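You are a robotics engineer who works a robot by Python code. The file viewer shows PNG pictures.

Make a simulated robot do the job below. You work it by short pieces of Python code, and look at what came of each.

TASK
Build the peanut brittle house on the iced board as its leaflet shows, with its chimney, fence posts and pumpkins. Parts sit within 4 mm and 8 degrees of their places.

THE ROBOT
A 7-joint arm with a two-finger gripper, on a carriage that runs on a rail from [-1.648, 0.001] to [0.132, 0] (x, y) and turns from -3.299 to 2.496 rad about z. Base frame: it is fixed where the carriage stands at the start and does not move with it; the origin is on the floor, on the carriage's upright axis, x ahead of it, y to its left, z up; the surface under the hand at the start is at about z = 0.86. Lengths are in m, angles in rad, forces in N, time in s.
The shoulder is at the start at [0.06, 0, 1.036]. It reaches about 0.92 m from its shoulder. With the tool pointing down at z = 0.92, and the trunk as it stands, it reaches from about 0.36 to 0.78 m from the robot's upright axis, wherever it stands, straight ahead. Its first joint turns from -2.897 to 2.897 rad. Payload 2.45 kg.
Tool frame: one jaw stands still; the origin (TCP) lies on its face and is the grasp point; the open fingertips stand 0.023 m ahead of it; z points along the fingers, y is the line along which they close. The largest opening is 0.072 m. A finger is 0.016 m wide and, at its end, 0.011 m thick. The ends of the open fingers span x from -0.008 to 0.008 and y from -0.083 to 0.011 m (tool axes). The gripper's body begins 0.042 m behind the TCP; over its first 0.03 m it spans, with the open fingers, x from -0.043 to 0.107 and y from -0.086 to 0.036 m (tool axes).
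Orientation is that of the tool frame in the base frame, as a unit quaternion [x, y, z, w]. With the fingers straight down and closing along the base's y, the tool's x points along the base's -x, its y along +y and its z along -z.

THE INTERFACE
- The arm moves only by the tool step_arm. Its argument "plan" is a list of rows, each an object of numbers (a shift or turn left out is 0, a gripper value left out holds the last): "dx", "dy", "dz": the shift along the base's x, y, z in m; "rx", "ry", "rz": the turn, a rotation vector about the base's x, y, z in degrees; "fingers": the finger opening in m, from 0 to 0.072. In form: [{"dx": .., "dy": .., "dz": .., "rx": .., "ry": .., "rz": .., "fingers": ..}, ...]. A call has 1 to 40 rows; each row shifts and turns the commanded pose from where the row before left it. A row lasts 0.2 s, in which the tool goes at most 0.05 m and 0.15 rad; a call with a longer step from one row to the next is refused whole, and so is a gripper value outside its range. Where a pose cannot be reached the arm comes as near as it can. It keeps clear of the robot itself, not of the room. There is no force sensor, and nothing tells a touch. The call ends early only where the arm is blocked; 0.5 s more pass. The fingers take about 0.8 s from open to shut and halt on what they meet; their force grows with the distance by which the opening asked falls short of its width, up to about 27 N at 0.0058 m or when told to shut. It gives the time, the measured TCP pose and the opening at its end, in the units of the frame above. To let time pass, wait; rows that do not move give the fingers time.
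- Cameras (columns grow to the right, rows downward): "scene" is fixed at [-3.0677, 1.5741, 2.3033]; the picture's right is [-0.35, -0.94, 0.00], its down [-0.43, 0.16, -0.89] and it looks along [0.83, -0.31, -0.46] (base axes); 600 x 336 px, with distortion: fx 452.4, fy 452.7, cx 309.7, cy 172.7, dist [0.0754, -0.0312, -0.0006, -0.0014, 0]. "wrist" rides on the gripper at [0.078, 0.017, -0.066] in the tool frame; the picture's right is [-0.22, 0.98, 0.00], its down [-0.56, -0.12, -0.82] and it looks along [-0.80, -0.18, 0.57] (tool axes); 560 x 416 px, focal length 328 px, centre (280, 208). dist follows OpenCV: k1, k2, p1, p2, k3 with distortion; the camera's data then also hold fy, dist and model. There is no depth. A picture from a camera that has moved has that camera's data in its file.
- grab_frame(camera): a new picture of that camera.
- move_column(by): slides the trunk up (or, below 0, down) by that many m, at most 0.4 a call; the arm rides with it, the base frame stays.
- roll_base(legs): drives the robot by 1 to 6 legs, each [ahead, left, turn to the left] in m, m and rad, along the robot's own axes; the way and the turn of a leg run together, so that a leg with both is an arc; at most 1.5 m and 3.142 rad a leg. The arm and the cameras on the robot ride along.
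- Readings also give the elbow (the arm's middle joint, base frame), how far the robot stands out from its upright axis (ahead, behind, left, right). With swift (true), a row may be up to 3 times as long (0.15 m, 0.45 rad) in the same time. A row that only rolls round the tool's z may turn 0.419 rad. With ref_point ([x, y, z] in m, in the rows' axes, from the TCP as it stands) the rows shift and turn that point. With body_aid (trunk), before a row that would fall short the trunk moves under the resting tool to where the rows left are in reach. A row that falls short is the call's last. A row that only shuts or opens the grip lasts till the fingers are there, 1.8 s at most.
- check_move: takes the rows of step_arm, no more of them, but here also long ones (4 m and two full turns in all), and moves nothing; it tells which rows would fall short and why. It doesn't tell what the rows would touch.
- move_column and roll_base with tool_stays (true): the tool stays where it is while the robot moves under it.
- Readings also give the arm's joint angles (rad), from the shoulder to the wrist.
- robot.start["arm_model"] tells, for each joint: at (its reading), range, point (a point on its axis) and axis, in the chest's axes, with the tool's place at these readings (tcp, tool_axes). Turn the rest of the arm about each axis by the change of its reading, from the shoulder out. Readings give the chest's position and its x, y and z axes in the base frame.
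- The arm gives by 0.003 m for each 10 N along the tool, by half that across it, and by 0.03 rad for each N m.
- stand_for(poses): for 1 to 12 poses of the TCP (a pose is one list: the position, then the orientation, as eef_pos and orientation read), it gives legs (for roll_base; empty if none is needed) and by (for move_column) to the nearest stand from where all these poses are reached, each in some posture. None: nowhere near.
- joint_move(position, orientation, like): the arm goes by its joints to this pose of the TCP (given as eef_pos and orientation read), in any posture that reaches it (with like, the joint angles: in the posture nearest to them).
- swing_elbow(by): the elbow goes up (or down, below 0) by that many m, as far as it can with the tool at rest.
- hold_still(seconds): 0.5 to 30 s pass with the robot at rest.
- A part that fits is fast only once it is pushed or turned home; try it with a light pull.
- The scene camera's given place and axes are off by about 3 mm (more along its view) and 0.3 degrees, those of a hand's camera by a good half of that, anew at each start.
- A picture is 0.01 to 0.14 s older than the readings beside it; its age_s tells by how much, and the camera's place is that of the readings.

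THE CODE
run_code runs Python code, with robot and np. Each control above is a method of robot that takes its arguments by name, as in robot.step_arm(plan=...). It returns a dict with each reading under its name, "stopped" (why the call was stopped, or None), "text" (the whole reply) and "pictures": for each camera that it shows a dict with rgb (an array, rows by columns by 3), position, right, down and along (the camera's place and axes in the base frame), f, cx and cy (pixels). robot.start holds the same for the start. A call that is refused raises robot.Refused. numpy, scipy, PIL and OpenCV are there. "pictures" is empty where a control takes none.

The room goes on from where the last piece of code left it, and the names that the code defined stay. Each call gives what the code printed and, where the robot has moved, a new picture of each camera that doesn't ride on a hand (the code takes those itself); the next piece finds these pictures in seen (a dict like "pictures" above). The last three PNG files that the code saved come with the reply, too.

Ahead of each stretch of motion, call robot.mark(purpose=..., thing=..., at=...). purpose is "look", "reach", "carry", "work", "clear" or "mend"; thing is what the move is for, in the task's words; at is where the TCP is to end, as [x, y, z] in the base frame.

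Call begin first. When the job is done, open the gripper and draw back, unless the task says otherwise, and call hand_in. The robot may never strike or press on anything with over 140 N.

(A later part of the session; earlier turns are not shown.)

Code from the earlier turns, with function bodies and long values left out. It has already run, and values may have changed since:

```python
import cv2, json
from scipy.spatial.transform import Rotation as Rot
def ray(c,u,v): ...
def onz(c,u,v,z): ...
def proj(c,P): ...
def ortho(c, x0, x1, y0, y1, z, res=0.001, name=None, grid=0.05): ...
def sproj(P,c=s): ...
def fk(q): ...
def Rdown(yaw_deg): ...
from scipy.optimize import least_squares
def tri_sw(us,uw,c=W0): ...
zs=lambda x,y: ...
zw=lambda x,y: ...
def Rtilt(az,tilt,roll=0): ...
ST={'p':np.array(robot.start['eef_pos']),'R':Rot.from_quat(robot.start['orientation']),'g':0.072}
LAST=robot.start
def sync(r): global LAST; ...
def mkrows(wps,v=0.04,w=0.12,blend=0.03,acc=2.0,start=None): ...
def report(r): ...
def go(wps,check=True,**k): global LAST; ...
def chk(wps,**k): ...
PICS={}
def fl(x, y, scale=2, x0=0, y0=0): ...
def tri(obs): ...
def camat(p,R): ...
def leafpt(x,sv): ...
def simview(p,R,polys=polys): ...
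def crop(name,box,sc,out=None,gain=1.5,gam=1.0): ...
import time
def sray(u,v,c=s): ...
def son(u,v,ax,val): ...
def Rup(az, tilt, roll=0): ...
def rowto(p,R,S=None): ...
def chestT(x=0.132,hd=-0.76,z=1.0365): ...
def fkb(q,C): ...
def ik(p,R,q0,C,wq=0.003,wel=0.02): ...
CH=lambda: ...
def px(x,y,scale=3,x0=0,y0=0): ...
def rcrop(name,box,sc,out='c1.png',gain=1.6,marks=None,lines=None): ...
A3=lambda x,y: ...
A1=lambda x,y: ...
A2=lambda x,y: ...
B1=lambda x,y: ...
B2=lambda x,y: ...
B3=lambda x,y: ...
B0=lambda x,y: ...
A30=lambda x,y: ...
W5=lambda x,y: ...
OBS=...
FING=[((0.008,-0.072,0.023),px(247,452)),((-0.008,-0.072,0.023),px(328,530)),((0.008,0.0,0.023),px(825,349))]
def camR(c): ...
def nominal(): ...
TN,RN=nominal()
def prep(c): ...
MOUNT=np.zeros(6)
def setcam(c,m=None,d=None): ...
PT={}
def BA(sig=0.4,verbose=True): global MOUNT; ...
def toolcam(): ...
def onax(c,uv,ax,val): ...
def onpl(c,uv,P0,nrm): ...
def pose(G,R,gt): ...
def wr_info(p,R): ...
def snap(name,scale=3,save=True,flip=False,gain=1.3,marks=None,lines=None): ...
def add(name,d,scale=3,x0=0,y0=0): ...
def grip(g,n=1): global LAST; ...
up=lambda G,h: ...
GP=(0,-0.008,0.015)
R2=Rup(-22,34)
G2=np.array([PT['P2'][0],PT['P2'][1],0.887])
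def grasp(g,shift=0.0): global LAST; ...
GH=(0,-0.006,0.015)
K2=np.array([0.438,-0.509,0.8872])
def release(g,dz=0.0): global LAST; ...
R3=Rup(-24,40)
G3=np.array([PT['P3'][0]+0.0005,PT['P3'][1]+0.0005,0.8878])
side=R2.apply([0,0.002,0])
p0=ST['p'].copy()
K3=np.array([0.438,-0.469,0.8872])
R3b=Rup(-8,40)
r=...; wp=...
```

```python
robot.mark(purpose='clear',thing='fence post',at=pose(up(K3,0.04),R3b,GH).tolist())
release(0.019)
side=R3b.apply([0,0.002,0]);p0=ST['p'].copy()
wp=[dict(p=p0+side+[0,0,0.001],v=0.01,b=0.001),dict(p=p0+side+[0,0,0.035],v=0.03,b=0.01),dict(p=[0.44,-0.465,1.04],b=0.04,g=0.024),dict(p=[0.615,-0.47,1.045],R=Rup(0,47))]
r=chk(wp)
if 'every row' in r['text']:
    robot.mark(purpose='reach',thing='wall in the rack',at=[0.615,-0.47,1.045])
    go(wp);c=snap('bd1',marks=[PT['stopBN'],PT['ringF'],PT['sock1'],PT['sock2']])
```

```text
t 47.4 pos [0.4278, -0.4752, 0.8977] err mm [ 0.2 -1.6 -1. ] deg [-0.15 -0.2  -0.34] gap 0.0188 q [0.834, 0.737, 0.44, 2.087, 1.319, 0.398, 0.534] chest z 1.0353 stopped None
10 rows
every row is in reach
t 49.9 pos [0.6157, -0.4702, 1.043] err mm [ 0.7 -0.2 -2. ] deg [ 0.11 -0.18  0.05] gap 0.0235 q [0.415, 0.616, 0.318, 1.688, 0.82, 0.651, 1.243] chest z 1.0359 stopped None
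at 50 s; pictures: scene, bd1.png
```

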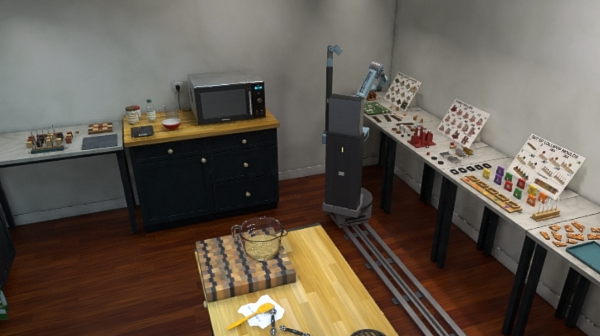

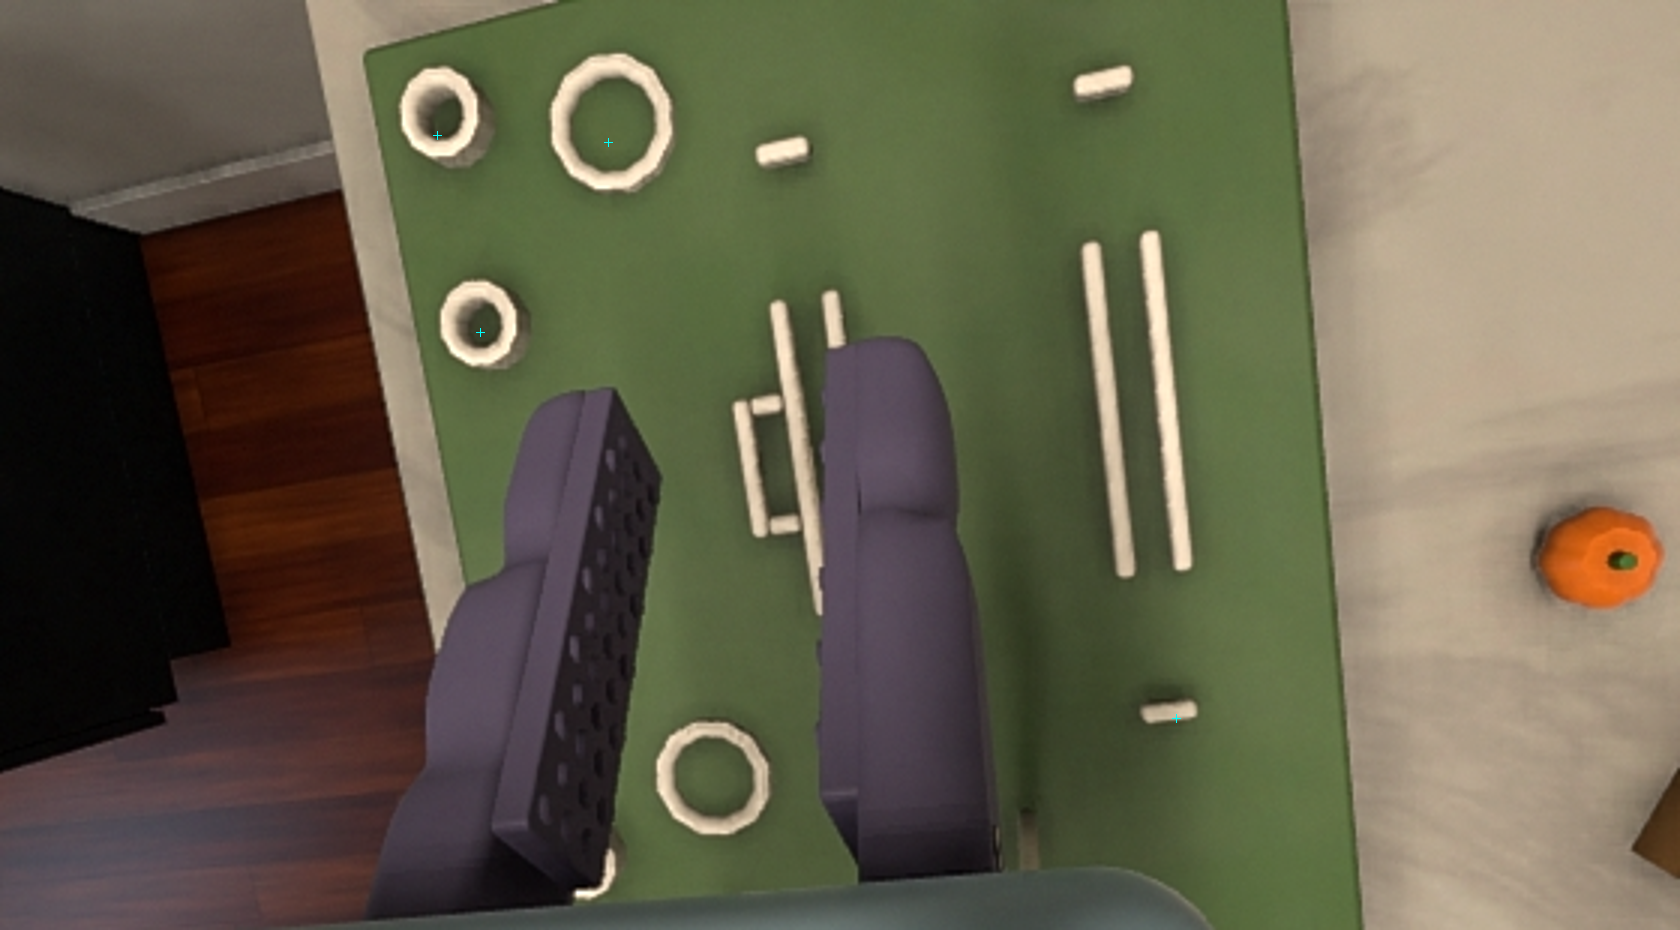

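```python
add('bd1',{'stopFF':(783,150),'stopBF':(1103,80),'stopBN':(1169,711),'foF':(779,309),'fiF':(831,299),'dF':(741,409),'dN':(760,528),'biN':(1126,567),'boN':(1183,561),'ringF':(612,122),'ring2':(713,777),'sock1':(440,110),'sock2':(479,321),'stemA':(1628,560)})
OBS.pop('stopBF')
for k,uv in {'stopFF':(524,930),'foF':(573,1022),'fiF':(613,992),'dF':(578,1114),'dN':(651,1207),'biN':(962,1022),'boN':(992,990)}.items(): OBS[k].append(A30(*uv))
OBS['ring2'].append(A1(393,936));OBS['ring3']=[A1(422,1085),('p3b',px(80,131,2))]
add('p3b',{'K2':(774,228),'K1':(1094,139)},2);add('p2b',{'K1':(749,173)},2);add('p1d',{'K1':(533,279)},2);OBS.pop('K2')
OBS.pop('boardFL')
BA()
```

```text
mount mm [ 0.56  0.06 -0.9 ] deg [ 0.05 -0.05 -0.08] sd [0.47 0.39 0.84] [0.06 0.06 0.07] cost 69.6 n 116
a1 [0.  0.4 0.2] [0.02 0.   0.04]
a2 [-0.1  0.3 -0.6] [ 0.02  0.02 -0.01]
a3 [ 0.5 -1.4  0.2] [-0.01 -0.07 -0.21]
b1 [-0.1 -0.1 -0.3] [-0.01  0.04  0.03]
bd1 [-1.1 -0.2  0.2] [0.01 0.02 0.03]
p1a [1.1 0.9 0.4] [-0.01 -0.03 -0.  ]
p1d [-0.3  0.   0. ] [0. 0. 0.]
p2a [-0.2 -0.1  0.3] [-0.    0.   -0.01]
p2b [-0.5 -0.1  0.1] [-0. -0. -0.]
p3a [ 0.1 -0.1 -0. ] [-0.  0. -0.]
p3b [ 0.8  0.  -0.1] [-0.    0.    0.01]
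w0 [-0.1  0.  -0.2] [-0.01  0.04  0.02]
rackNL [ 0.845  -0.4168  0.8679] [1.  0.3 0.6 0.5]
rackNR [ 0.8588 -0.6354  0.8672] [0.  0.1]
w1fn [ 0.9891 -0.4684  0.9227] [0.2 0.1]
w1ff [ 0.9887 -0.4759  0.9228] [0.2 0.1]
w1nn [ 0.8387 -0.4784  0.9246] [0.8 0.7 0.1]
w1nf [ 0.8393 -0.4856  0.9245] [0.5 0.7 0.4]
w1bn [ 0.8389 -0.4779  0.8689] [0.4 1.  0.6]
w1bf [ 0.8394 -0.4856  0.8694] [0.2 0.3 0.2]
w2fn [ 0.992  -0.5134  0.9228] [0. 0.]
w2ff [ 0.9917 -0.5211  0.9232] [0.3 0.1]
w2nn [ 0.8414 -0.5234  0.9246] [1.4 0.2 0.3]
w2nf [ 0.8419 -0.5303  0.9248] [0.1 0.3 0.1]
w2bn [ 0.8414 -0.5235  0.8696] [0.3 0.4 0.3]
w2bf [ 0.8421 -0.5308  0.8696] [0.4 0.6 0.3]
w2nut [ 0.9103 -0.5215  0.9234] [0.2 0.1]
g1an [ 0.9195 -0.5631  0.9559] [0.3 0.1]
g1af [ 0.9194 -0.5704  0.9563] [0.1 0. ]
g1bn [ 0.8598 -0.5669  0.8693] [0.1 0.1]
g1bf [ 0.8601 -0.5743  0.8694] [0. 0.]
g2bn [ 0.8624 -0.6122  0.8694] [0.1 0. ]
g2bf [ 0.8627 -0.6193  0.8701] [0.2 0.1]
g2hookTn [ 0.8596 -0.6132  0.9175] [0.2 0.2]
g2hookTf [ 0.8595 -0.6198  0.9185] [0.4 0.3]
g2hookOf [ 0.8535 -0.6202  0.9135] [0.1 0.1]
g2hookOn [ 0.8532 -0.6136  0.9129] [0.6 0.4]
P4 [ 0.862 -0.66   0.897] [0.  0.  0.1 0.1]
P2 [ 0.7549 -0.6002  0.8974] [0.2 0.3 0.2 0.3 0.1]
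P3 [ 0.7358 -0.648   0.8978] [0.4 0.2 0.9 0.6 0.3 0.2 0.2 0. ]
leafL [ 0.8562 -0.7011  0.8657] [0.2 0.3 0.3 0.2]
ringF [ 0.7264 -0.3978  0.8806] [0.4 0.5 0.8 0.4]
sock1 [ 0.7366 -0.353   0.886 ] [0.6 0.7 0.4 0.3]
sock2 [ 0.6813 -0.3537  0.8877] [0.2 0.3 0.1 0.3]
stopBN [ 0.5529 -0.5229  0.8866] [0.5 0.4 0.4]
stemA [ 0.5774 -0.6321  0.882 ] [0.4 0.3 0.3 0.3]
hole1 [ 0.5016 -0.6581  0.8955] [0.2 0.1 0.1]
P1 [ 0.7898 -0.5598  0.899 ] [0.2 0.6]
stopFF [ 0.7092 -0.4432  0.884 ] [0.1 0.1]
foF [ 0.6703 -0.4362  0.8853] [0.1 0.2]
fiF [ 0.6705 -0.4501  0.885 ] [0.1 0.1]
dF [ 0.6466 -0.422   0.8854] [0. 0.]
dN [ 0.6145 -0.4219  0.8842] [0.2 0.2]
biN [ 0.5911 -0.5163  0.8842] [0.4 0.5]
boN [ 0.5909 -0.5303  0.8854] [0.3 0.4]
ring2 [ 0.5461 -0.3963  0.8822] [0.1 0.2]
ring3 [ 0.4931 -0.3987  0.8806] [0.1 0. ]
K1 [ 0.4372 -0.5503  0.901 ] [0.1 0.1 0.1]
at 50 s; pictures: none, as the robot has not moved
```

```python
def track(n1,n2,uv,h=7):
    a=cv2.cvtColor(PICS[n1]['rgb'],cv2.COLOR_RGB2GRAY);b=cv2.cvtColor(PICS[n2]['rgb'],cv2.COLOR_RGB2GRAY)
    p,st,e=cv2.calcOpticalFlowPyrLK(a,b,np.array([uv],np.float32),None,winSize=(2*h+1,2*h+1),maxLevel=1);return p[0]
ds=[]
for k in list(OBS):
    for n,uv in list(OBS[k]):
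        if n=='a3' and not any(m=='a4' for m,_ in OBS[k]):
            u2=track('a3','a4',uv);ds.append(u2-uv);OBS[k].append(('a4',u2.astype(float)))
print(np.mean(ds,0),np.std(ds,0))
def BAx(free=('f',),sig=0.4,sp=0.0005,sr=0.0009):
    names=sorted({n for v in OBS.values() for n,_ in v});keys=list(OBS)
    idx={n:[(i,uv) for i,k in enumerate(keys) for nn,uv in OBS[k] if nn==n] for n in names}
    def f(x):
        I=x[:3];m=x[3:9];D=x[9:9+6*len(names)].reshape(-1,6);X=x[9+6*len(names):].reshape(-1,3);res=[]
        for n,d in zip(names,D):
            c=dict(PICS[n]);setcam(c,m,d);ii=[i for i,_ in idx[n]]
            uv=(np.atleast_2d(proj(c,X[ii]))-[280,208])/328.5
            uv=uv*(1+I[0]+I[1]*(uv**2).sum(1,keepdims=True))*[1,1+I[2]]*328.5+[280,208]
            res.append(((uv-np.array([u for _,u in idx[n]]))/sig).ravel())
        res+=[m[:3]/0.0013,m[3:]/0.0022,(D[:,:3]/sp).ravel(),(D[:,3:]/sr).ravel(),I/np.array([0.02 if 'f' in free else 1e-6,0.05 if 'k' in free else 1e-6,0.01 if 'a' in free else 1e-6])]
        return np.concatenate(res)
    x0=np.r_[0,0,0,MOUNT,np.concatenate([PICS[n].get('d',np.zeros(6)) for n in names]),np.array([PT[k] for k in keys]).ravel()]
    r=least_squares(f,x0,loss='soft_l1',f_scale=2.0,x_scale=0.001,max_nfev=30);x=r.x
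    print(free,'cost',round(r.cost,1),'I',x[:3],'mount',(x[3:6]*1000).round(1),np.degrees(x[6:9]).round(2))
    D=x[9:9+6*len(names)].reshape(-1,6)
    print('  ',{n:((D[i,:3]*1000).round(1).tolist(),np.degrees(D[i,3:]).round(2).tolist()) for i,n in enumerate(names) if n in('a3','a4','bd1','b1')})
for fr in [(),('f',),('f','k'),('f','k','a')]: BAx(fr)
```

```text
[-0.6485  3.3905] [0.4312 0.515 ]
() cost 90.2 I [ 0.  0. -0.] mount [ 0.7  0.  -1.2] [ 0.06 -0.03 -0.09]
   {'a3': ([0.6, -1.4, 0.3], [-0.02, -0.17, -0.3]), 'a4': ([-0.4, 0.2, -0.5], [0.01, 0.09, 0.03]), 'b1': ([-0.0, -0.1, -0.2], [-0.01, 0.04, 0.03]), 'bd1': ([-0.8, -0.3, 0.2], [0.01, 0.01, 0.02])}
('f',) cost 89.8 I [ 0.0021  0.     -0.    ] mount [ 1.   0.2 -1.4] [ 0.07 -0.05 -0.1 ]
   {'a3': ([0.6, -1.5, 0.3], [-0.03, -0.18, -0.3]), 'a4': ([-0.4, 0.1, -0.5], [0.01, 0.08, 0.03]), 'b1': ([-0.0, -0.2, -0.2], [-0.01, 0.04, 0.02]), 'bd1': ([-0.7, -0.4, 0.2], [0.01, 0.01, 0.02])}
('f', 'k') cost 84.7 I [ 0.0024  0.0112 -0.    ] mount [ 1.7  0.4 -2. ] [ 0.06 -0.03 -0.08]
   {'a3': ([0.5, -1.4, 0.4], [-0.03, -0.16, -0.31]), 'a4': ([-0.5, 0.1, -0.4], [0.01, 0.1, 0.03]), 'b1': ([0.0, -0.3, -0.3], [-0.01, 0.02, 0.03]), 'bd1': ([-0.6, -0.4, 0.3], [-0.01, 0.01, 0.01])}
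('f', 'k', 'a') cost 84.0 I [ 0.0035  0.0118 -0.0028] mount [ 1.4  0.4 -2.1] [ 0.04  0.   -0.07]
   {'a3': ([0.5, -1.5, 0.4], [-0.02, -0.15, -0.31]), 'a4': ([-0.5, 0.1, -0.4], [0.01, 0.1, 0.02]), 'b1': ([-0.1, -0.4, -0.3], [-0.01, 0.02, 0.02]), 'bd1': ([-0.5, -0.5, 0.1], [-0.01, 0.01, 0.02])}
at 50 s; pictures: none, as the robot has not moved
```

```python
def BA(sig=0.4,verbose=True,show=None):
    global MOUNT
    names=sorted({n for v in OBS.values() for n,_ in v});keys=list(OBS)
    for n in names: prep(PICS[n]);setcam(PICS[n])
    X0=np.array([PT[k] if k in PT else tri(OBS[k])[0] for k in keys])
    idx={n:([i for i,k in enumerate(keys) for nn,uv in OBS[k] if nn==n],np.array([uv for k in keys for nn,uv in OBS[k] if nn==n])) for n in names}
    S=np.array([PICS[n].get('sig',1.0) for n in names])[:,None]
    def f(x):
        m=x[:6];D=x[6:6+6*len(names)].reshape(-1,6);X=x[6+6*len(names):].reshape(-1,3);res=[]
        for n,d in zip(names,D):
            c=PICS[n];setcam(c,m,d)
            res.append(((np.atleast_2d(proj(c,X[idx[n][0]]))-idx[n][1])/sig).ravel())
        res+= [m[:3]/0.0013,m[3:]/0.0022,(D[:,:3]/0.0005/S).ravel(),(D[:,3:]/0.0009/S).ravel()]
        M=(Rot.from_rotvec(m[3:])*RN).as_matrix();cc=dict(position=TN+m[:3],right=M[:,0],down=M[:,1],along=M[:,2],f=328.5,cx=280.,cy=208.)
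        res.append((proj(cc,np.array(FING[2][0]))-FING[2][1])/2.0)
        return np.concatenate(res)
    x0=np.r_[MOUNT,np.concatenate([PICS[n].get('d',np.zeros(6)) for n in names]),X0.ravel()]
    r=least_squares(f,x0,loss='soft_l1',f_scale=2.0,x_scale=0.001,max_nfev=25);x=r.x;f(x)
    MOUNT=x[:6].copy()
    for n,d in zip(names,x[6:6+6*len(names)].reshape(-1,6)): PICS[n]['d']=d.copy()
    for c in PICS.values(): prep(c);setcam(c)
    for k,P in zip(keys,x[6+6*len(names):].reshape(-1,3)): PT[k]=P.copy()
    cov=np.linalg.pinv(r.jac.T@r.jac);sd=np.sqrt(np.diag(cov))
    print('mount mm',(MOUNT[:3]*1000).round(2),'deg',np.degrees(MOUNT[3:]).round(2),'sd',(sd[:3]*1000).round(2),np.degrees(sd[3:6]).round(2),'cost',round(r.cost,1),'n',len(r.fun)-len(x))
    for n in names:
        if verbose or (show and n in show): print(n,(PICS[n]['d'][:3]*1000).round(1),np.degrees(PICS[n]['d'][3:]).round(2))
    for k in keys:
        if verbose or (show and k in show): print(k,PT[k],np.round([np.linalg.norm(proj(PICS[n],PT[k])-uv) for n,uv in OBS[k]],1))
PICS['a3']['sig']=6;PICS['a2']['sig']=3;PICS['a1']['sig']=2;PICS['b1']['sig']=2;PICS['bd1']['sig']=1.5
r=robot.grab_frame(camera='wrist');print([k for k in r]);print(r.get('eef_pos'),LAST['eef_pos'],r['pictures']['wrist']['position'],PICS['bd1']['pos0'])
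PICS['tmp']=r['pictures']['wrist'];print('shift since',[ (track('bd1','tmp',px(*u))-px(*u)).round(2) for u in [(783,150),(1169,711),(1103,80)]]);PICS.pop('tmp')
BA()
```

```text
['stopped', 'text', 'taken', 'pictures']
None [0.6157, -0.4702, 1.043] [ 0.6204 -0.4886  1.1451] [ 0.6204 -0.4886  1.1451]
shift since [array([-0.14,  0.03]), array([ 0.29, -0.03]), array([ 0.06, -0.01])]
mount mm [ 0.61  0.43 -0.07] deg [ 0.06 -0.01 -0.03] sd [0.58 0.39 0.88] [0.07 0.06 0.07] cost 67.1 n 186
a1 [0.3 0.5 0.7] [ 0.08 -0.03  0.01]
a2 [ 0.   0.4 -1. ] [-0.01 -0.03 -0.1 ]
a3 [ 0.8 -1.6 -0.2] [-0.08 -0.32 -0.38]
a4 [-0.  -0.2 -0.5] [ 0.    0.02 -0.02]
b1 [-0.2 -0.  -0.5] [0.   0.1  0.03]
bd1 [-1.  -0.5 -0. ] [0.01 0.02 0.02]
p1a [1.1 0.8 0.5] [-0.   -0.03  0.01]
p1d [-0.3  0.   0. ] [0. 0. 0.]
p2a [-0.3 -0.2  0.2] [-0.    0.   -0.01]
p2b [-0.4 -0.1  0. ] [-0. -0. -0.]
p3a [-0.1 -0.2 -0.1] [-0.  0. -0.]
p3b [ 0.8 -0.  -0.1] [-0.    0.    0.01]
w0 [ 0.   0.1 -0. ] [-0.    0.    0.01]
rackNL [ 0.8453 -0.4179  0.868 ] [0.7 0.3 0.7 0.7 0.8]
rackNR [ 0.8593 -0.636   0.8662] [0.  0.1]
w1fn [ 0.9882 -0.4698  0.9235] [0.1 0.1 0.2]
w1ff [ 0.9879 -0.4773  0.9236] [0.1 0.  0.1]
w1nn [ 0.8391 -0.4792  0.9245] [0.8 0.8 0.1 0.7]
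w1nf [ 0.8397 -0.4865  0.9244] [0.5 0.7 0.5 0.4]
w1bn [ 0.8393 -0.4789  0.8695] [0.3 1.  0.8 0.4]
w1bf [ 0.8398 -0.4865  0.8698] [0.2 0.2 0.3 0.2]
w2fn [ 0.9906 -0.5148  0.9239] [0.2 0.  0.1]
w2ff [ 0.9904 -0.5224  0.9242] [0.2 0.2 0.3]
w2nn [ 0.8417 -0.5242  0.9248] [1.2 0.1 0.5 1.3]
w2nf [ 0.8421 -0.5311  0.9249] [0.1 0.3 0.1 0.2]
w2bn [ 0.8417 -0.5243  0.8699] [0.2 0.4 0.3 0.2]
w2bf [ 0.8425 -0.5315  0.8698] [0.2 0.7 0.2 0.2]
w2nut [ 0.91   -0.5225  0.924 ] [0.2 0.2 0.2]
g1an [ 0.9188 -0.564   0.9566] [0.2 0.1 0.1]
g1af [ 0.9188 -0.5712  0.957 ] [0.2 0.2 0.2]
g1bn [ 0.8598 -0.5677  0.8698] [0.2 0.2 0.2]
g1bf [ 0.8601 -0.5751  0.87  ] [0.1 0.1 0.2]
g2bn [ 0.8624 -0.6128  0.8699] [0.3 0.2 0.1]
g2bf [ 0.8628 -0.6197  0.8706] [0.1 0.2 0.6]
g2hookTn [ 0.8602 -0.6139  0.9162] [0.2 0.1]
g2hookTf [ 0.8601 -0.6205  0.9172] [0.4 0.3]
g2hookOf [ 0.8541 -0.621   0.9122] [0.2 0.1]
g2hookOn [ 0.8538 -0.6143  0.9116] [0.6 0.4]
P4 [ 0.8626 -0.6609  0.8957] [0.  0.1 0.2 0.1]
P2 [ 0.7553 -0.6007  0.8966] [0.2 0.3 0.2 0.3 0.1]
P3 [ 0.7361 -0.6485  0.8968] [0.3 0.2 0.4 0.3 0.3 0.2 0.1 0.1 0.3]
leafL [ 0.8568 -0.702   0.8643] [0.2 0.4 0.4 0.1]
ringF [ 0.7274 -0.3983  0.88  ] [0.3 0.3 0.5 0.3 0. ]
sock1 [ 0.7376 -0.3536  0.8854] [0.4 0.4 0.2 0.4 0.3]
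sock2 [ 0.6825 -0.354   0.8871] [0.4 0.4 0.3 0.5 0.3]
stopBN [ 0.5537 -0.5232  0.8852] [0.4 0.1 0.2 0.1]
stemA [ 0.578  -0.6328  0.8803] [0.4 0.2 0.2 0.4 0.2]
hole1 [ 0.5018 -0.6583  0.8941] [0.1 0.1 0.1 0. ]
P1 [ 0.7902 -0.5604  0.8989] [0.4 0.7 0.8]
stopFF [ 0.7099 -0.4437  0.8838] [0.  0.1 0.1]
foF [ 0.6713 -0.4365  0.8848] [0.2 0.1 0.1]
fiF [ 0.6714 -0.4505  0.8843] [0.1 0.1 0. ]
dF [ 0.6476 -0.4224  0.8847] [0. 0. 0.]
dN [ 0.6155 -0.4222  0.8833] [0.1 0.1 0.1]
biN [ 0.5919 -0.5168  0.8829] [0.4 0.3 0.2]
boN [ 0.5916 -0.5308  0.8839] [0.5 0.2 0.3]
ring2 [ 0.547  -0.3964  0.8811] [0.1 0.1]
ring3 [ 0.494  -0.3986  0.8795] [0.1 0. ]
K1 [ 0.4377 -0.5508  0.9003] [0.1 0.1 0.1]
at 50 s; pictures: none, as the robot has not moved
```

```python
TIP=(0,0,0.023)
def chain(poses,label=''):
    S=dict(ST);rows=[]
    for p,R in poses:
        rows.append(rowto(p,R,S));S=dict(p=np.array(p),R=R)
    r=robot.check_move(plan=rows);print(label,'|',r['text'].replace('\n',' ')[:400]);return r
T=lambda tip,az,t:(pose(tip,Rup(az,t),TIP),Rup(az,t))
base=[T((0.80,-0.57,0.97),-20,60),T((0.8725,-0.627,0.908),-25,71),T((0.82,-0.622,0.908),-5,71),T((0.80,-0.58,0.96),-10,71)]
for x in (0.78,0.82,0.86):
    chain(base+[T((0.80,-0.48,0.99),-30,71),T((x,-0.40,0.97),-60,71),T((x,-0.335,0.95),-90,71),T((x,-0.335,0.901),-90,71)],'to -90 x=%.2f'%x)
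chain(base+[T((0.80,-0.48,0.99),-30,71),T((0.80,-0.335,0.95),-55,71),T((0.80,-0.335,0.901),-55,71)],'to -55')
chain(base+[T((0.81,-0.48,0.99),-15,71),T((0.825,-0.322,0.95),-20,71),T((0.825,-0.322,0.901),-20,71)],'to -20')
chain(base+[T((0.70,-0.48,1.02),-5,71),T((0.59,-0.39,0.98),0,71),T((0.59,-0.39,0.92),0,71)],'board')
b2=[T((0.80,-0.50,0.97),0,50),T((0.865,-0.486,0.908),3.7,50),T((0.865,-0.486,0.95),3.7,50)]
chain(b2+[T((0.85,-0.52,0.97),-35,50),T((0.845,-0.545,0.95),-72,50),T((0.845,-0.545,0.905),-72,45),T((0.80,-0.545,0.905),-80,45)],'paddle')
```

```text
to -90 x=0.78 | every row is in reach
to -90 x=0.82 | every row is in reach
to -90 x=0.86 | every row is in reach
to -55 | every row is in reach
to -20 | every row is in reach
board | every row is in reach
paddle | would fall short: row 5, 6, 7 (row 5: joint 7 at its end (1 is at the shoulder); short by 0.007 m and 0.157 rad; another posture of the arm reaches the last pose; with body_aid the robot looks for a place from which the rows are in reach)
at 50 s; pictures: scene
```

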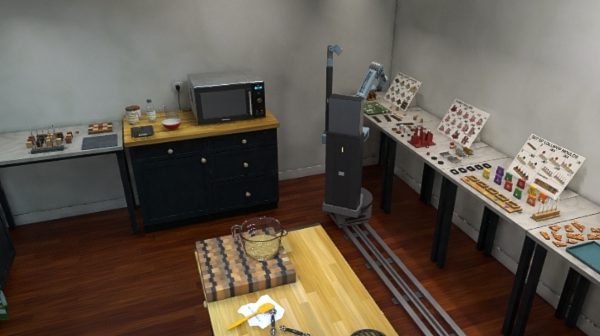

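```python
_snap=snap
def snap(name,**k):
    time.sleep(0.5);return _snap(name,**k)
PHI=3.5;UR=np.array([np.cos(np.radians(PHI)),np.sin(np.radians(PHI)),0]);VR=np.array([-UR[1],UR[0],0])
w2=np.array([0.8423,-0.5313,0.0])
Rw2=Rup(PHI,68);tipW2=w2+UR*0.040-VR*0.002+[0,0,0.903]
print(wr_info(pose(tipW2,Rw2,TIP),Rw2))
pre=tipW2-UR*0.048+[0,0,0.022]
wp=[dict(p=pose([0.78,-0.525,0.99],Rw2,TIP),R=Rw2,g=0.02,b=0.04),dict(p=pose(pre,Rw2,TIP),v=0.03)]
r=chk(wp)
if 'every row' in r['text']:
    robot.mark(purpose='reach',thing='wall in the rack',at=pose(tipW2,Rw2,TIP).tolist())
    go(wp);c=snap('w2a',marks=[PT[k] for k in ['w1nn','w1nf','w2nn','w2nf','w2bf','w2fn','w2ff','g1an','g1af','g1bn','g2bn','g2hookOf','P4','rackNR']])
```

```text
wrist [ 0.693 -0.542  0.98 ] dist 0.7254
9 rows
every row is in reach
t 52.2 pos [0.8124, -0.5367, 0.9317] err mm [-0.8 -1.6 -1.9] deg [-0.12  0.11 -0.26] gap 0.0193 q [0.237, 1.26, 0.447, 0.897, 0.948, 0.691, 1.059] chest z 1.0359 stopped None
at 52 s; pictures: scene, w2a.png
```

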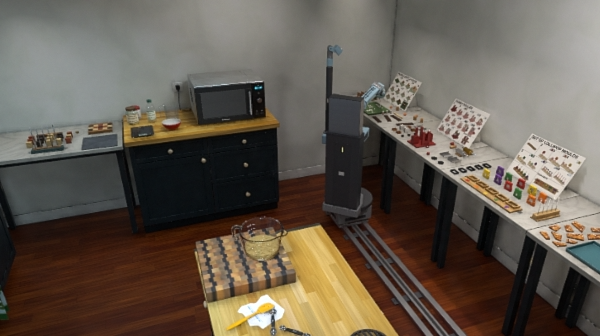

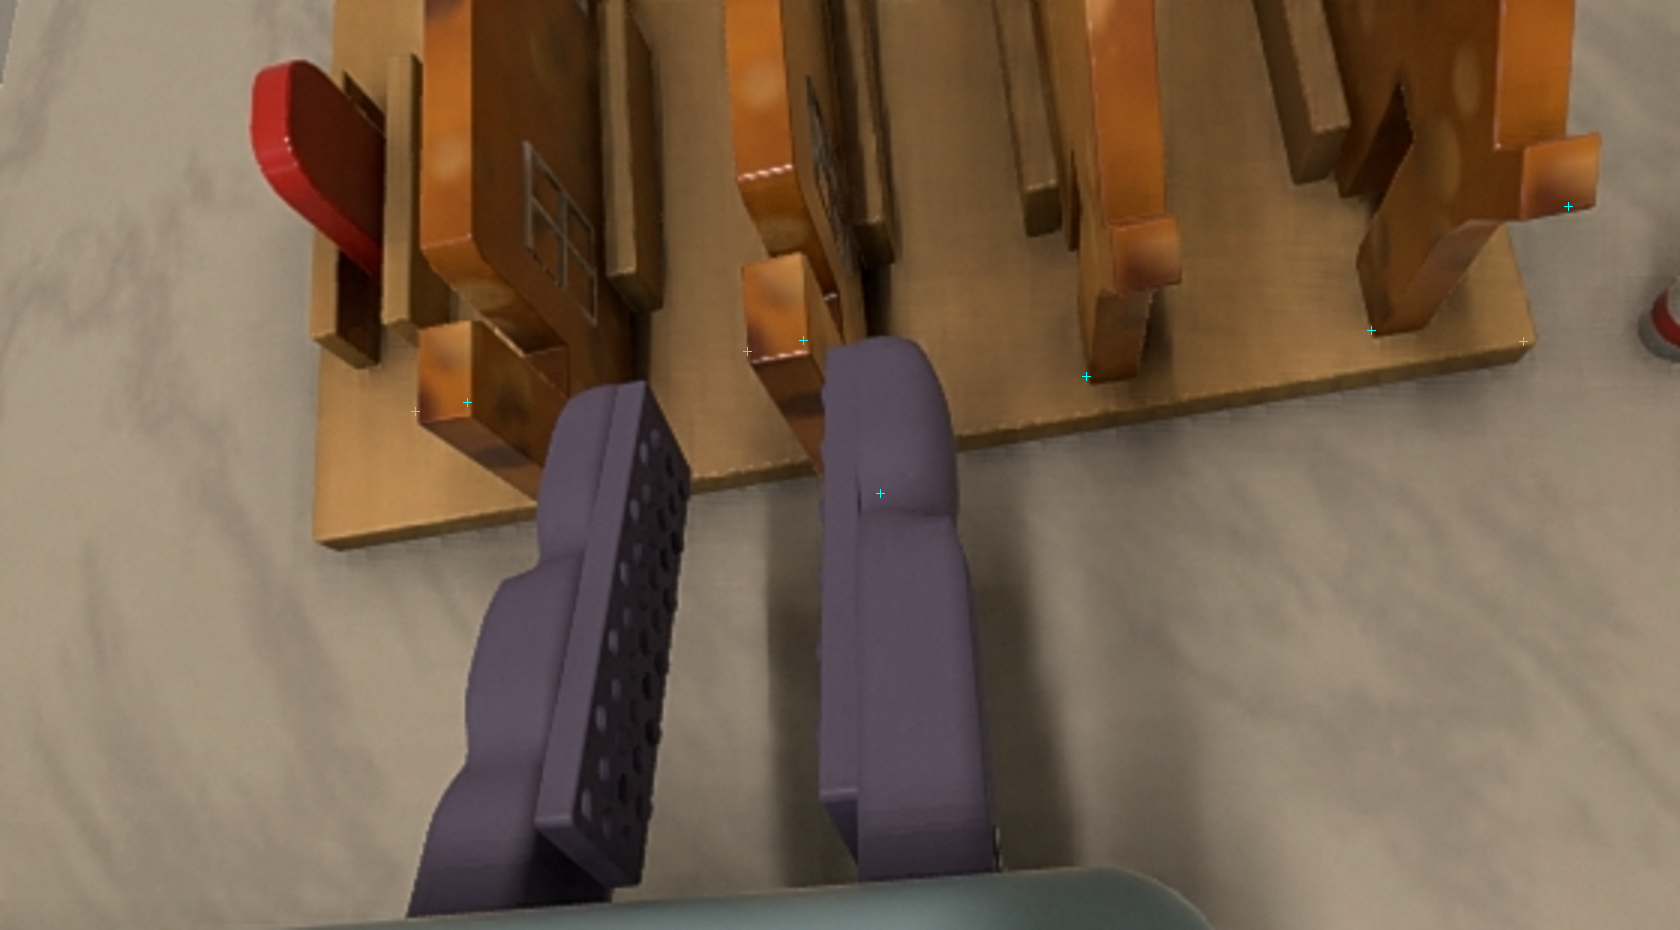

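```python
add('w2a',{'w1nn':(419,426),'w1nf':(471,416),'w2nn':(750,363),'w2nf':(808,353),'g1bn':(1090,384),'g1bf':(1137,379),'g2bn':(1374,337),'g2bf':(1425,329),'g2hookOn':(1523,219),'g2hookOf':(1596,208),'g2hookTn':(1525,146),'g2hookTf':(1601,133),'rackNL':(314,541),'rackNR':(1535,343)})
BA(verbose=False,show=['w2a','p1a','b1','w1nn','w1nf','w1ff','w2nn','w2nf','w2ff','w2bf','g1bn','g1bf','g1af','g2bn','g2bf','g2hookOf','g2hookTf','rackNL','rackNR','P4','P2','stopBN','stopFF','foF','K1'])
c=PICS['w2a'];print('true-cmd',c['ptrue']-ST['p'])
print([c['Rtrue'].inv().apply(PT[k]-c['ptrue']) for k in ('w2nn','w2nf','w2ff')])
```

```text
mount mm [-0.    0.38  1.04] deg [ 0.09 -0.02 -0.02] sd [0.54 0.38 0.75] [0.07 0.06 0.07] cost 92.8 n 214
b1 [-0.7 -0.1 -0.5] [-0.03  0.12  0.07]
p1a [0.8 0.5 0.6] [-0.   -0.04  0.03]
w2a [ 0.8  0.3 -0.3] [ 0.02  0.02 -0.03]
rackNL [ 0.8451 -0.4182  0.8672] [0.9 0.3 0.5 0.3 1.  0.8]
rackNR [ 0.8586 -0.6358  0.8678] [0.4 0.4 0.3]
w1ff [ 0.9875 -0.4775  0.9226] [0.1 0.  0. ]
w1nn [ 0.8387 -0.4796  0.9234] [1.  0.5 0.3 0.9 0.7]
w1nf [ 0.8393 -0.4868  0.9232] [0.3 0.4 0.9 0.2 0.5]
w2ff [ 0.9901 -0.5225  0.9231] [0.2 0.2 0.4]
w2nn [ 0.8415 -0.5243  0.9236] [1.2 0.2 0.9 1.3 0.3]
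w2nf [ 0.8418 -0.5314  0.9238] [0.1 0.5 0.1 0.1 0.1]
w2bf [ 0.8422 -0.5318  0.8688] [0.3 0.7 0.3 0.3]
g1af [ 0.9186 -0.5714  0.9559] [0.2 0.2 0.2]
g1bn [ 0.8597 -0.5678  0.8689] [0.2 0.  0.3 0.2]
g1bf [ 0.8597 -0.5754  0.869 ] [0.1 0.4 0.1 0.3]
g2bn [ 0.8624 -0.6128  0.8687] [0.4 0.1 0.3 0.3]
g2bf [ 0.8625 -0.6199  0.8696] [0.  0.2 0.6 0.1]
g2hookTf [ 0.8586 -0.6202  0.9197] [0.4 0.4 0.1]
g2hookOf [ 0.8524 -0.6208  0.9151] [0.7 0.5 0.4]
P4 [ 0.8616 -0.6604  0.8971] [0.2 0.4 0.2 0.4]
P2 [ 0.7553 -0.601   0.8962] [0.2 0.4 0.2 0.3 0.1]
stopBN [ 0.5538 -0.5232  0.885 ] [0.5 0.1 0.2 0.1]
stopFF [ 0.7094 -0.4439  0.8835] [0.  0.1 0. ]
foF [ 0.6708 -0.4368  0.8846] [0.2 0.1 0.1]
K1 [ 0.4378 -0.5507  0.8991] [0.1 0.1 0.1]
true-cmd [ 0.0006 -0.0011 -0.0014]
[array([ 0.0027, -0.0103,  0.0295]), array([ 0.0028, -0.0032,  0.0293]), array([ 0.0581, -0.0036,  0.1672])]
at 52 s; pictures: none, as the robot has not moved
```

```python
tipW2=w2+UR*0.039-VR*0.001+[0,0,0.9035]
go([dict(p=pose(tipW2,Rw2,TIP),v=0.015)])
c=snap('w2b',scale=2)
print([c['Rtrue'].inv().apply(PT[k]-c['ptrue']) for k in ('w2nn','w2nf','w2ff')])
```

```text
t 53.5 pos [0.859, -0.5328, 0.9112] err mm [-1.  -1.6 -0.9] deg [-0.09  0.11 -0.1 ] gap 0.0193 q [0.098, 1.415, 0.33, 0.557, 0.857, 0.777, 1.253] chest z 1.0359 stopped None
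[array([ 0.0052, -0.0095, -0.0211]), array([ 0.0054, -0.0023, -0.0213]), array([ 0.0607, -0.0026,  0.1166])]
at 54 s; pictures: scene, w2b.png
```

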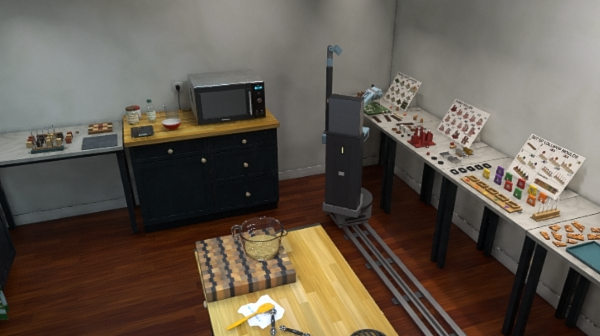

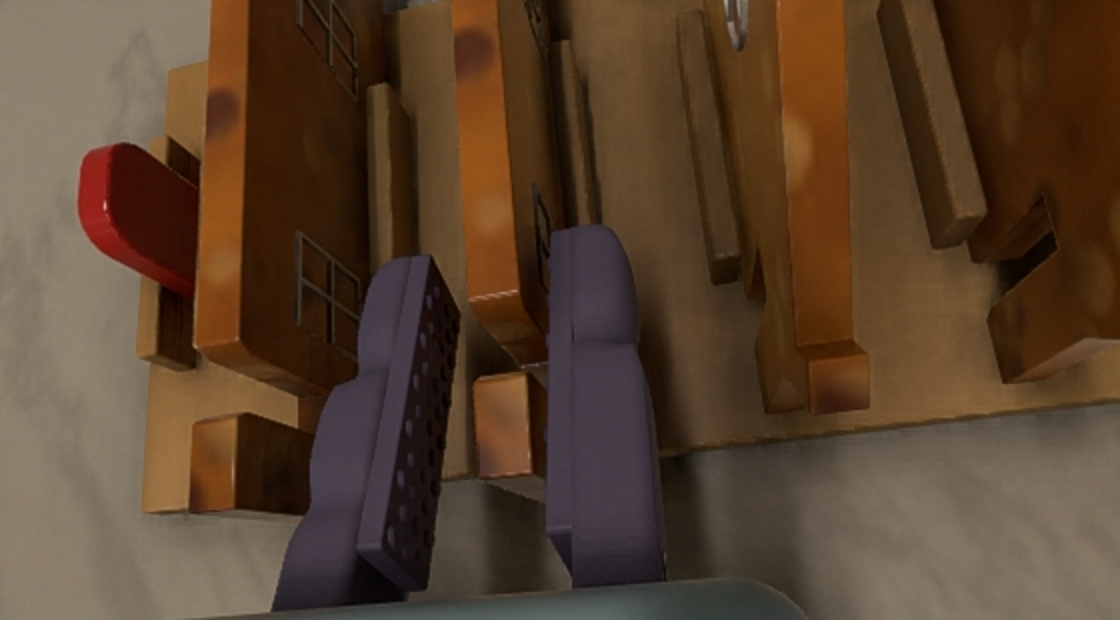

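```python
r=grasp(0.002,0.002)
c=snap('w2c',scale=2)
robot.mark(purpose='carry',thing='wall, to within reach',at=[0.777,-0.31,0.905])
p0=ST['p'].copy()
if 0.005<r['finger_gap']<0.009:
    go([dict(p=p0+[-0.004,0,0.02],v=0.012,b=0.008),dict(p=p0+[-0.02,0,0.045],v=0.025)])
    c=snap('w2d',scale=2)
```

```text
t 54.4 pos [0.8601, -0.53, 0.9113] err mm [ 0.2 -0.8 -0.8] deg [ 0.43 -0.13 -0.03] gap 0.0078 q [0.101, 1.41, 0.34, 0.572, 0.867, 0.77, 1.244] chest z 1.0359 stopped None
t 55.7 pos [0.8391, -0.5287, 0.9571] err mm [-0.8  0.5 -0. ] deg [ 0.43 -0.04 -0.03] gap 0.0078 q [0.161, 1.267, 0.379, 0.777, 0.904, 0.73, 1.196] chest z 1.0359 stopped None
at 56 s; pictures: scene, w2c.png, w2d.png
```

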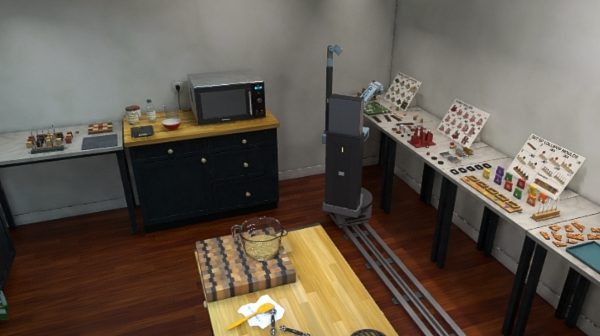

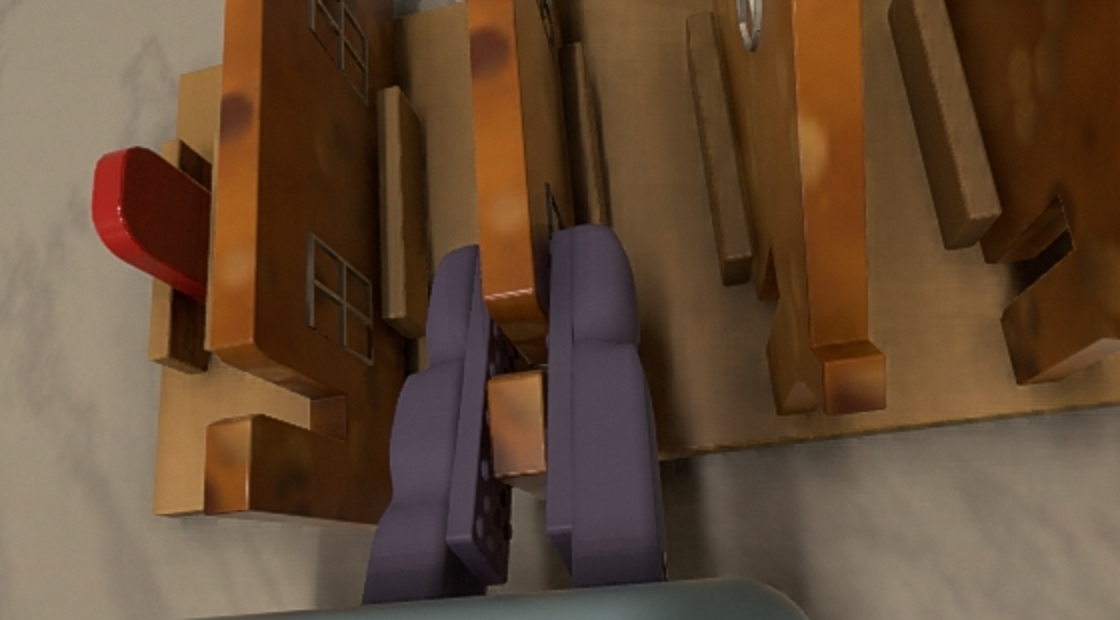

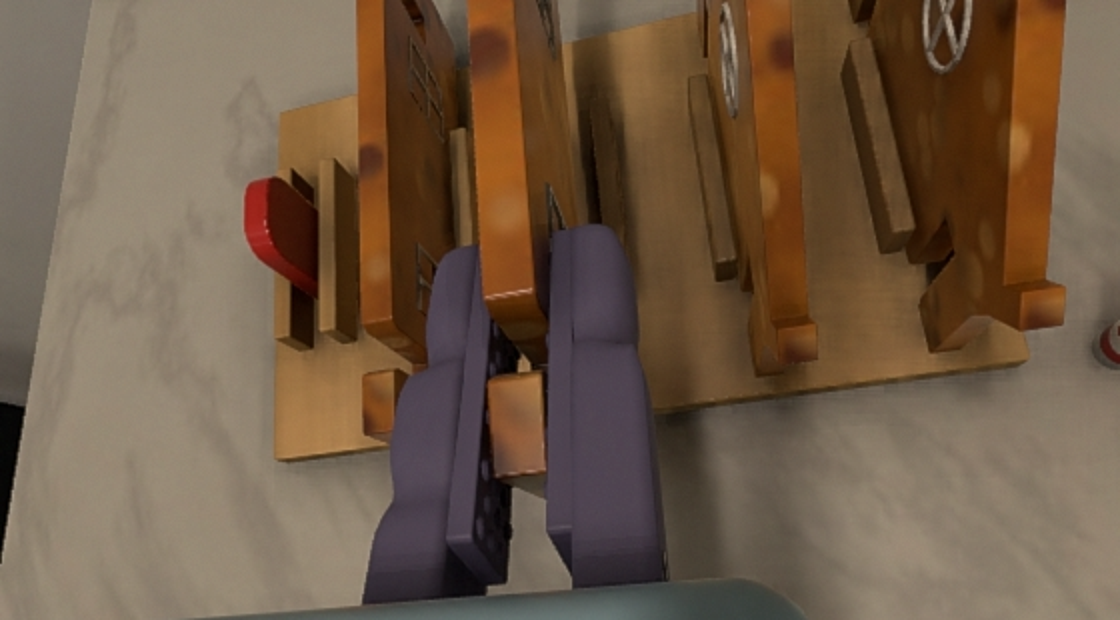

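```python
def TW(tip,az,t,**k): return dict(p=pose(tip,Rup(az,t),TIP),R=Rup(az,t),**k)
wp=[TW((0.845,-0.52,1.0),PHI,68,b=0.03),TW((0.785,-0.44,1.005),-35,68,b=0.05),TW((0.772,-0.36,0.985),-72,68,b=0.04),TW((0.772,-0.334,0.925),-90,68)]
r=chk(wp,w=0.1,v=0.03)
```

```text
21 rows
every row is in reach
at 56 s; pictures: scene
```

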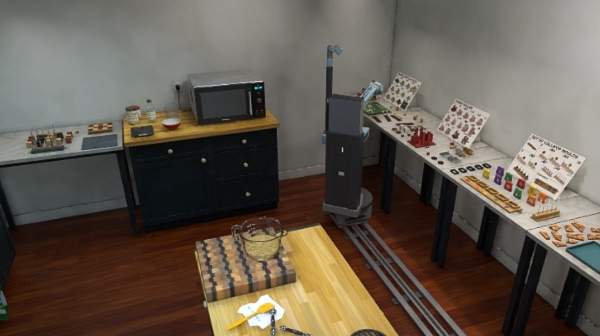

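```python
r=go(wp,w=0.1,v=0.03);print(r['elbow']);c=snap('w2e',scale=2,marks=[PT['sock1'],PT['ringF'],PT['rackNL'],PT['stopFF']])
```

```text
t 60.7 pos [0.772, -0.3143, 0.933] err mm [ 0.  -1.6 -0.6] deg [ 0.08 -0.31  0.11] gap 0.0078 q [-1.082, 1.267, -0.99, 1.408, 2.88, -0.738, 2.079] chest z 1.0367 stopped None
[0.5535, 0.0572, 1.1382]
at 61 s; pictures: scene, w2e.png
```

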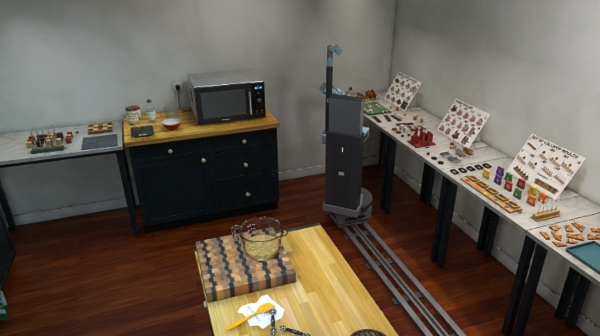

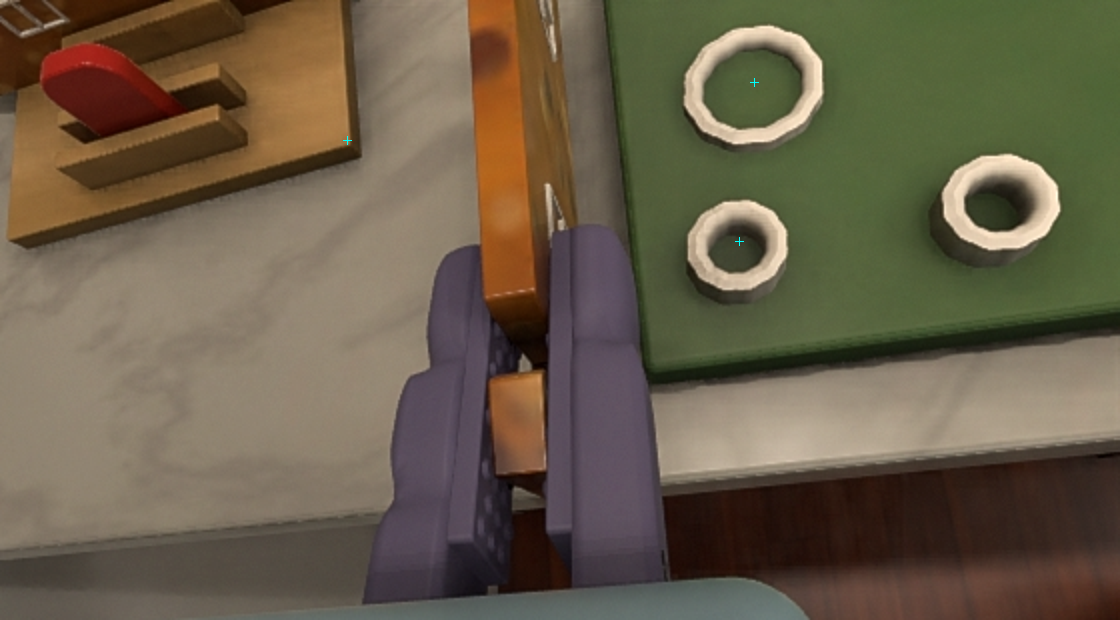

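```python
add('w2e',{'ringF':(754,84),'sock1':(738,245),'sock2':(1001,202),'rackNL':(353,145),'rackNLb':(360,157)},2)
add('w2a',{'rackNLb':(335,550)});OBS['rackNLb'].append(A3(455,1250))
BA(verbose=False,show=['w2e','w2a','bd1','ringF','sock1','sock2','rackNL','rackNLb','stopFF','foF','stopBN','w2nf','w2bf','P4'])
c=PICS['w2e'];print('table edge',onax(c,px(670,484,2),2,0.861),'board corner',onax(c,px(652,368,2),2,0.879),'true-cmd',c['ptrue']-ST['p'])
```

```text
mount mm [-0.2   0.27  1.2 ] deg [ 0.11  0.02 -0.05] sd [0.52 0.35 0.61] [0.06 0.05 0.06] cost 107.2 n 225
bd1 [-1.4 -1.  -0. ] [-0.    0.03 -0.01]
w2a [ 0.6  0.3 -0.6] [ 0.01  0.03 -0.03]
w2e [ 0.4 -0.3  0.6] [-0.01 -0.02  0.02]
rackNL [ 0.8449 -0.4178  0.8663] [0.8 0.4 0.4 0.5 0.9 1.  0.8]
w2nf [ 0.8417 -0.5312  0.9233] [0.1 0.5 0.1 0.1 0.2]
w2bf [ 0.8421 -0.5316  0.8683] [0.3 0.7 0.2 0.3]
P4 [ 0.8617 -0.6602  0.8965] [0.2 0.4 0.2 0.4]
ringF [ 0.7271 -0.3988  0.8795] [0.1 0.9 0.4 0.3 0.7 0.7]
sock1 [ 0.7375 -0.3541  0.8843] [0.4 0.6 0.3 0.4 0.6 0.3]
sock2 [ 0.6827 -0.3541  0.8851] [0.1 0.9 0.1 0.5 0.5 0.8]
stopBN [ 0.5539 -0.5235  0.8841] [0.3 0.2 0.2 0.1]
stopFF [ 0.71   -0.4439  0.8823] [0.  0.1 0. ]
foF [ 0.6713 -0.4369  0.8834] [0.2 0.1 0.1]
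rackNLb [ 0.8453 -0.4175  0.8603] [0.1 0.2 0.5]
table edge [ 0.7601 -0.3037  0.861 ] board corner [ 0.7605 -0.3293  0.879 ] true-cmd [ 0.0005 -0.0018 -0.0002]
at 61 s; pictures: none, as the robot has not moved
```

```python
go([TW((0.772,-0.334,0.8968),-90,68,v=0.01)])
c=snap('w2f',scale=2)
robot.mark(purpose='clear',thing='wall',at=[0.77,-0.26,0.93])
release(0.02)
c=snap('w2g',scale=2)
```

```text
t 61.8 pos [0.7724, -0.3131, 0.9038] err mm [ 0.4 -0.4 -1.6] deg [-0.14 -0.36  0.34] gap 0.0078 q [-1.044, 1.271, -0.892, 1.398, 2.747, -0.763, 2.22] chest z 1.0351 stopped None
t 62.4 pos [0.7724, -0.3131, 0.9038] err mm [ 0.4 -0.4 -1.6] deg [-0.1  -0.27  0.18] gap 0.0195 q [-1.044, 1.271, -0.894, 1.398, 2.747, -0.763, 2.22] chest z 1.0351 stopped None
at 62 s; pictures: scene, w2f.png, w2g.png
```

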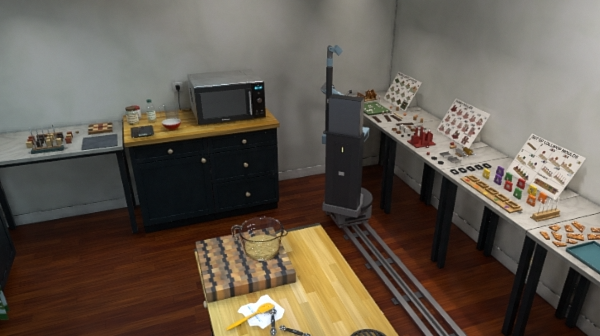

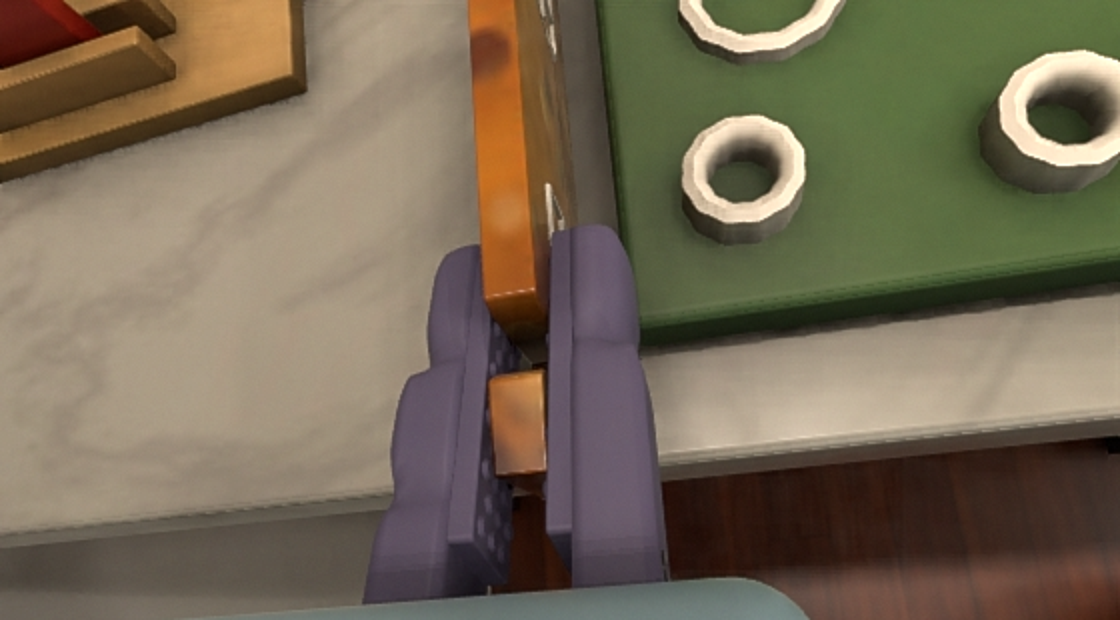

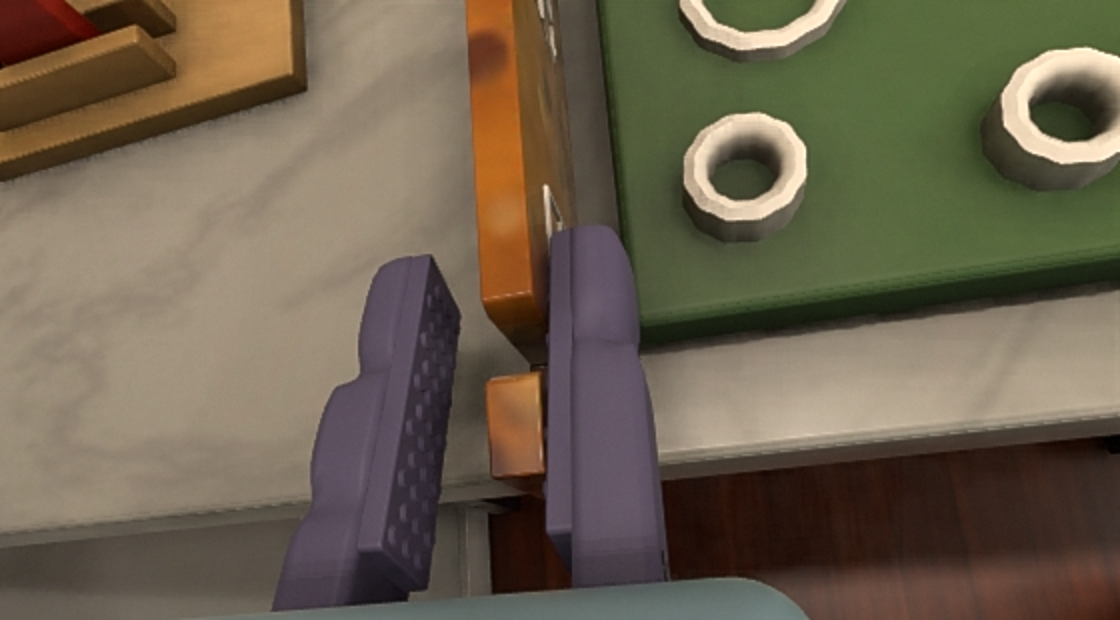

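```python
def hdir(a): return np.array([np.cos(np.radians(a)),np.sin(np.radians(a)),0])
def lft(a): return hdir(a+90)
hook1=np.array([0.8497,-0.576,0]);aG,tG=-9,71
tipG1=hook1+hdir(aG)*0.026-lft(aG)*0.001+[0,0,0.906]
print(tipG1,wr_info(pose(tipG1,Rup(aG,tG),TIP),Rup(aG,tG)))
pre=tipG1-hdir(aG)*0.036+[0,0,0.018]
wp=[TW((0.769,-0.333,0.898),-90,68,v=0.01,b=0.002),TW((0.769,-0.325,0.945),-90,68,v=0.025,b=0.02),TW((0.775,-0.37,0.985),-68,68,b=0.04,g=0.024),TW((0.79,-0.47,0.99),-32,69,b=0.05),TW((0.82,-0.565,0.965),aG,tG,b=0.03),TW(pre,aG,tG,v=0.02)]
r=chk(wp+[TW(tipG1,aG,tG)],w=0.12,v=0.035)
if 'every row' in r['text']:
    robot.mark(purpose='reach',thing='gable in the rack',at=pose(tipG1,Rup(aG,tG),TIP).tolist())
    r=go(wp,w=0.12,v=0.035);print(r['elbow']);c=snap('g1a',marks=[PT[k] for k in ['w1nn','w1nf','g1an','g1af','g1bn','g2bn','g2hookOf','P4','rackNR']]+[hook1+[0,0,0.915]])
```

```text
[ 0.8752 -0.5811  0.906 ] wrist [ 0.684 -0.551  0.973] dist 0.7250
20 rows
every row is in reach
t 66.5 pos [0.8189, -0.5721, 0.9307] err mm [ 0.7 -0.1 -0.8] deg [ 0.05 -0.15  0.03] gap 0.0236 q [-0.321, 1.648, -1.578, 0.869, 2.48, 1.36, 1.292] chest z 1.0372 stopped None
[0.5268, -0.2439, 1.0085]
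at 66 s; pictures: scene, g1a.png
```

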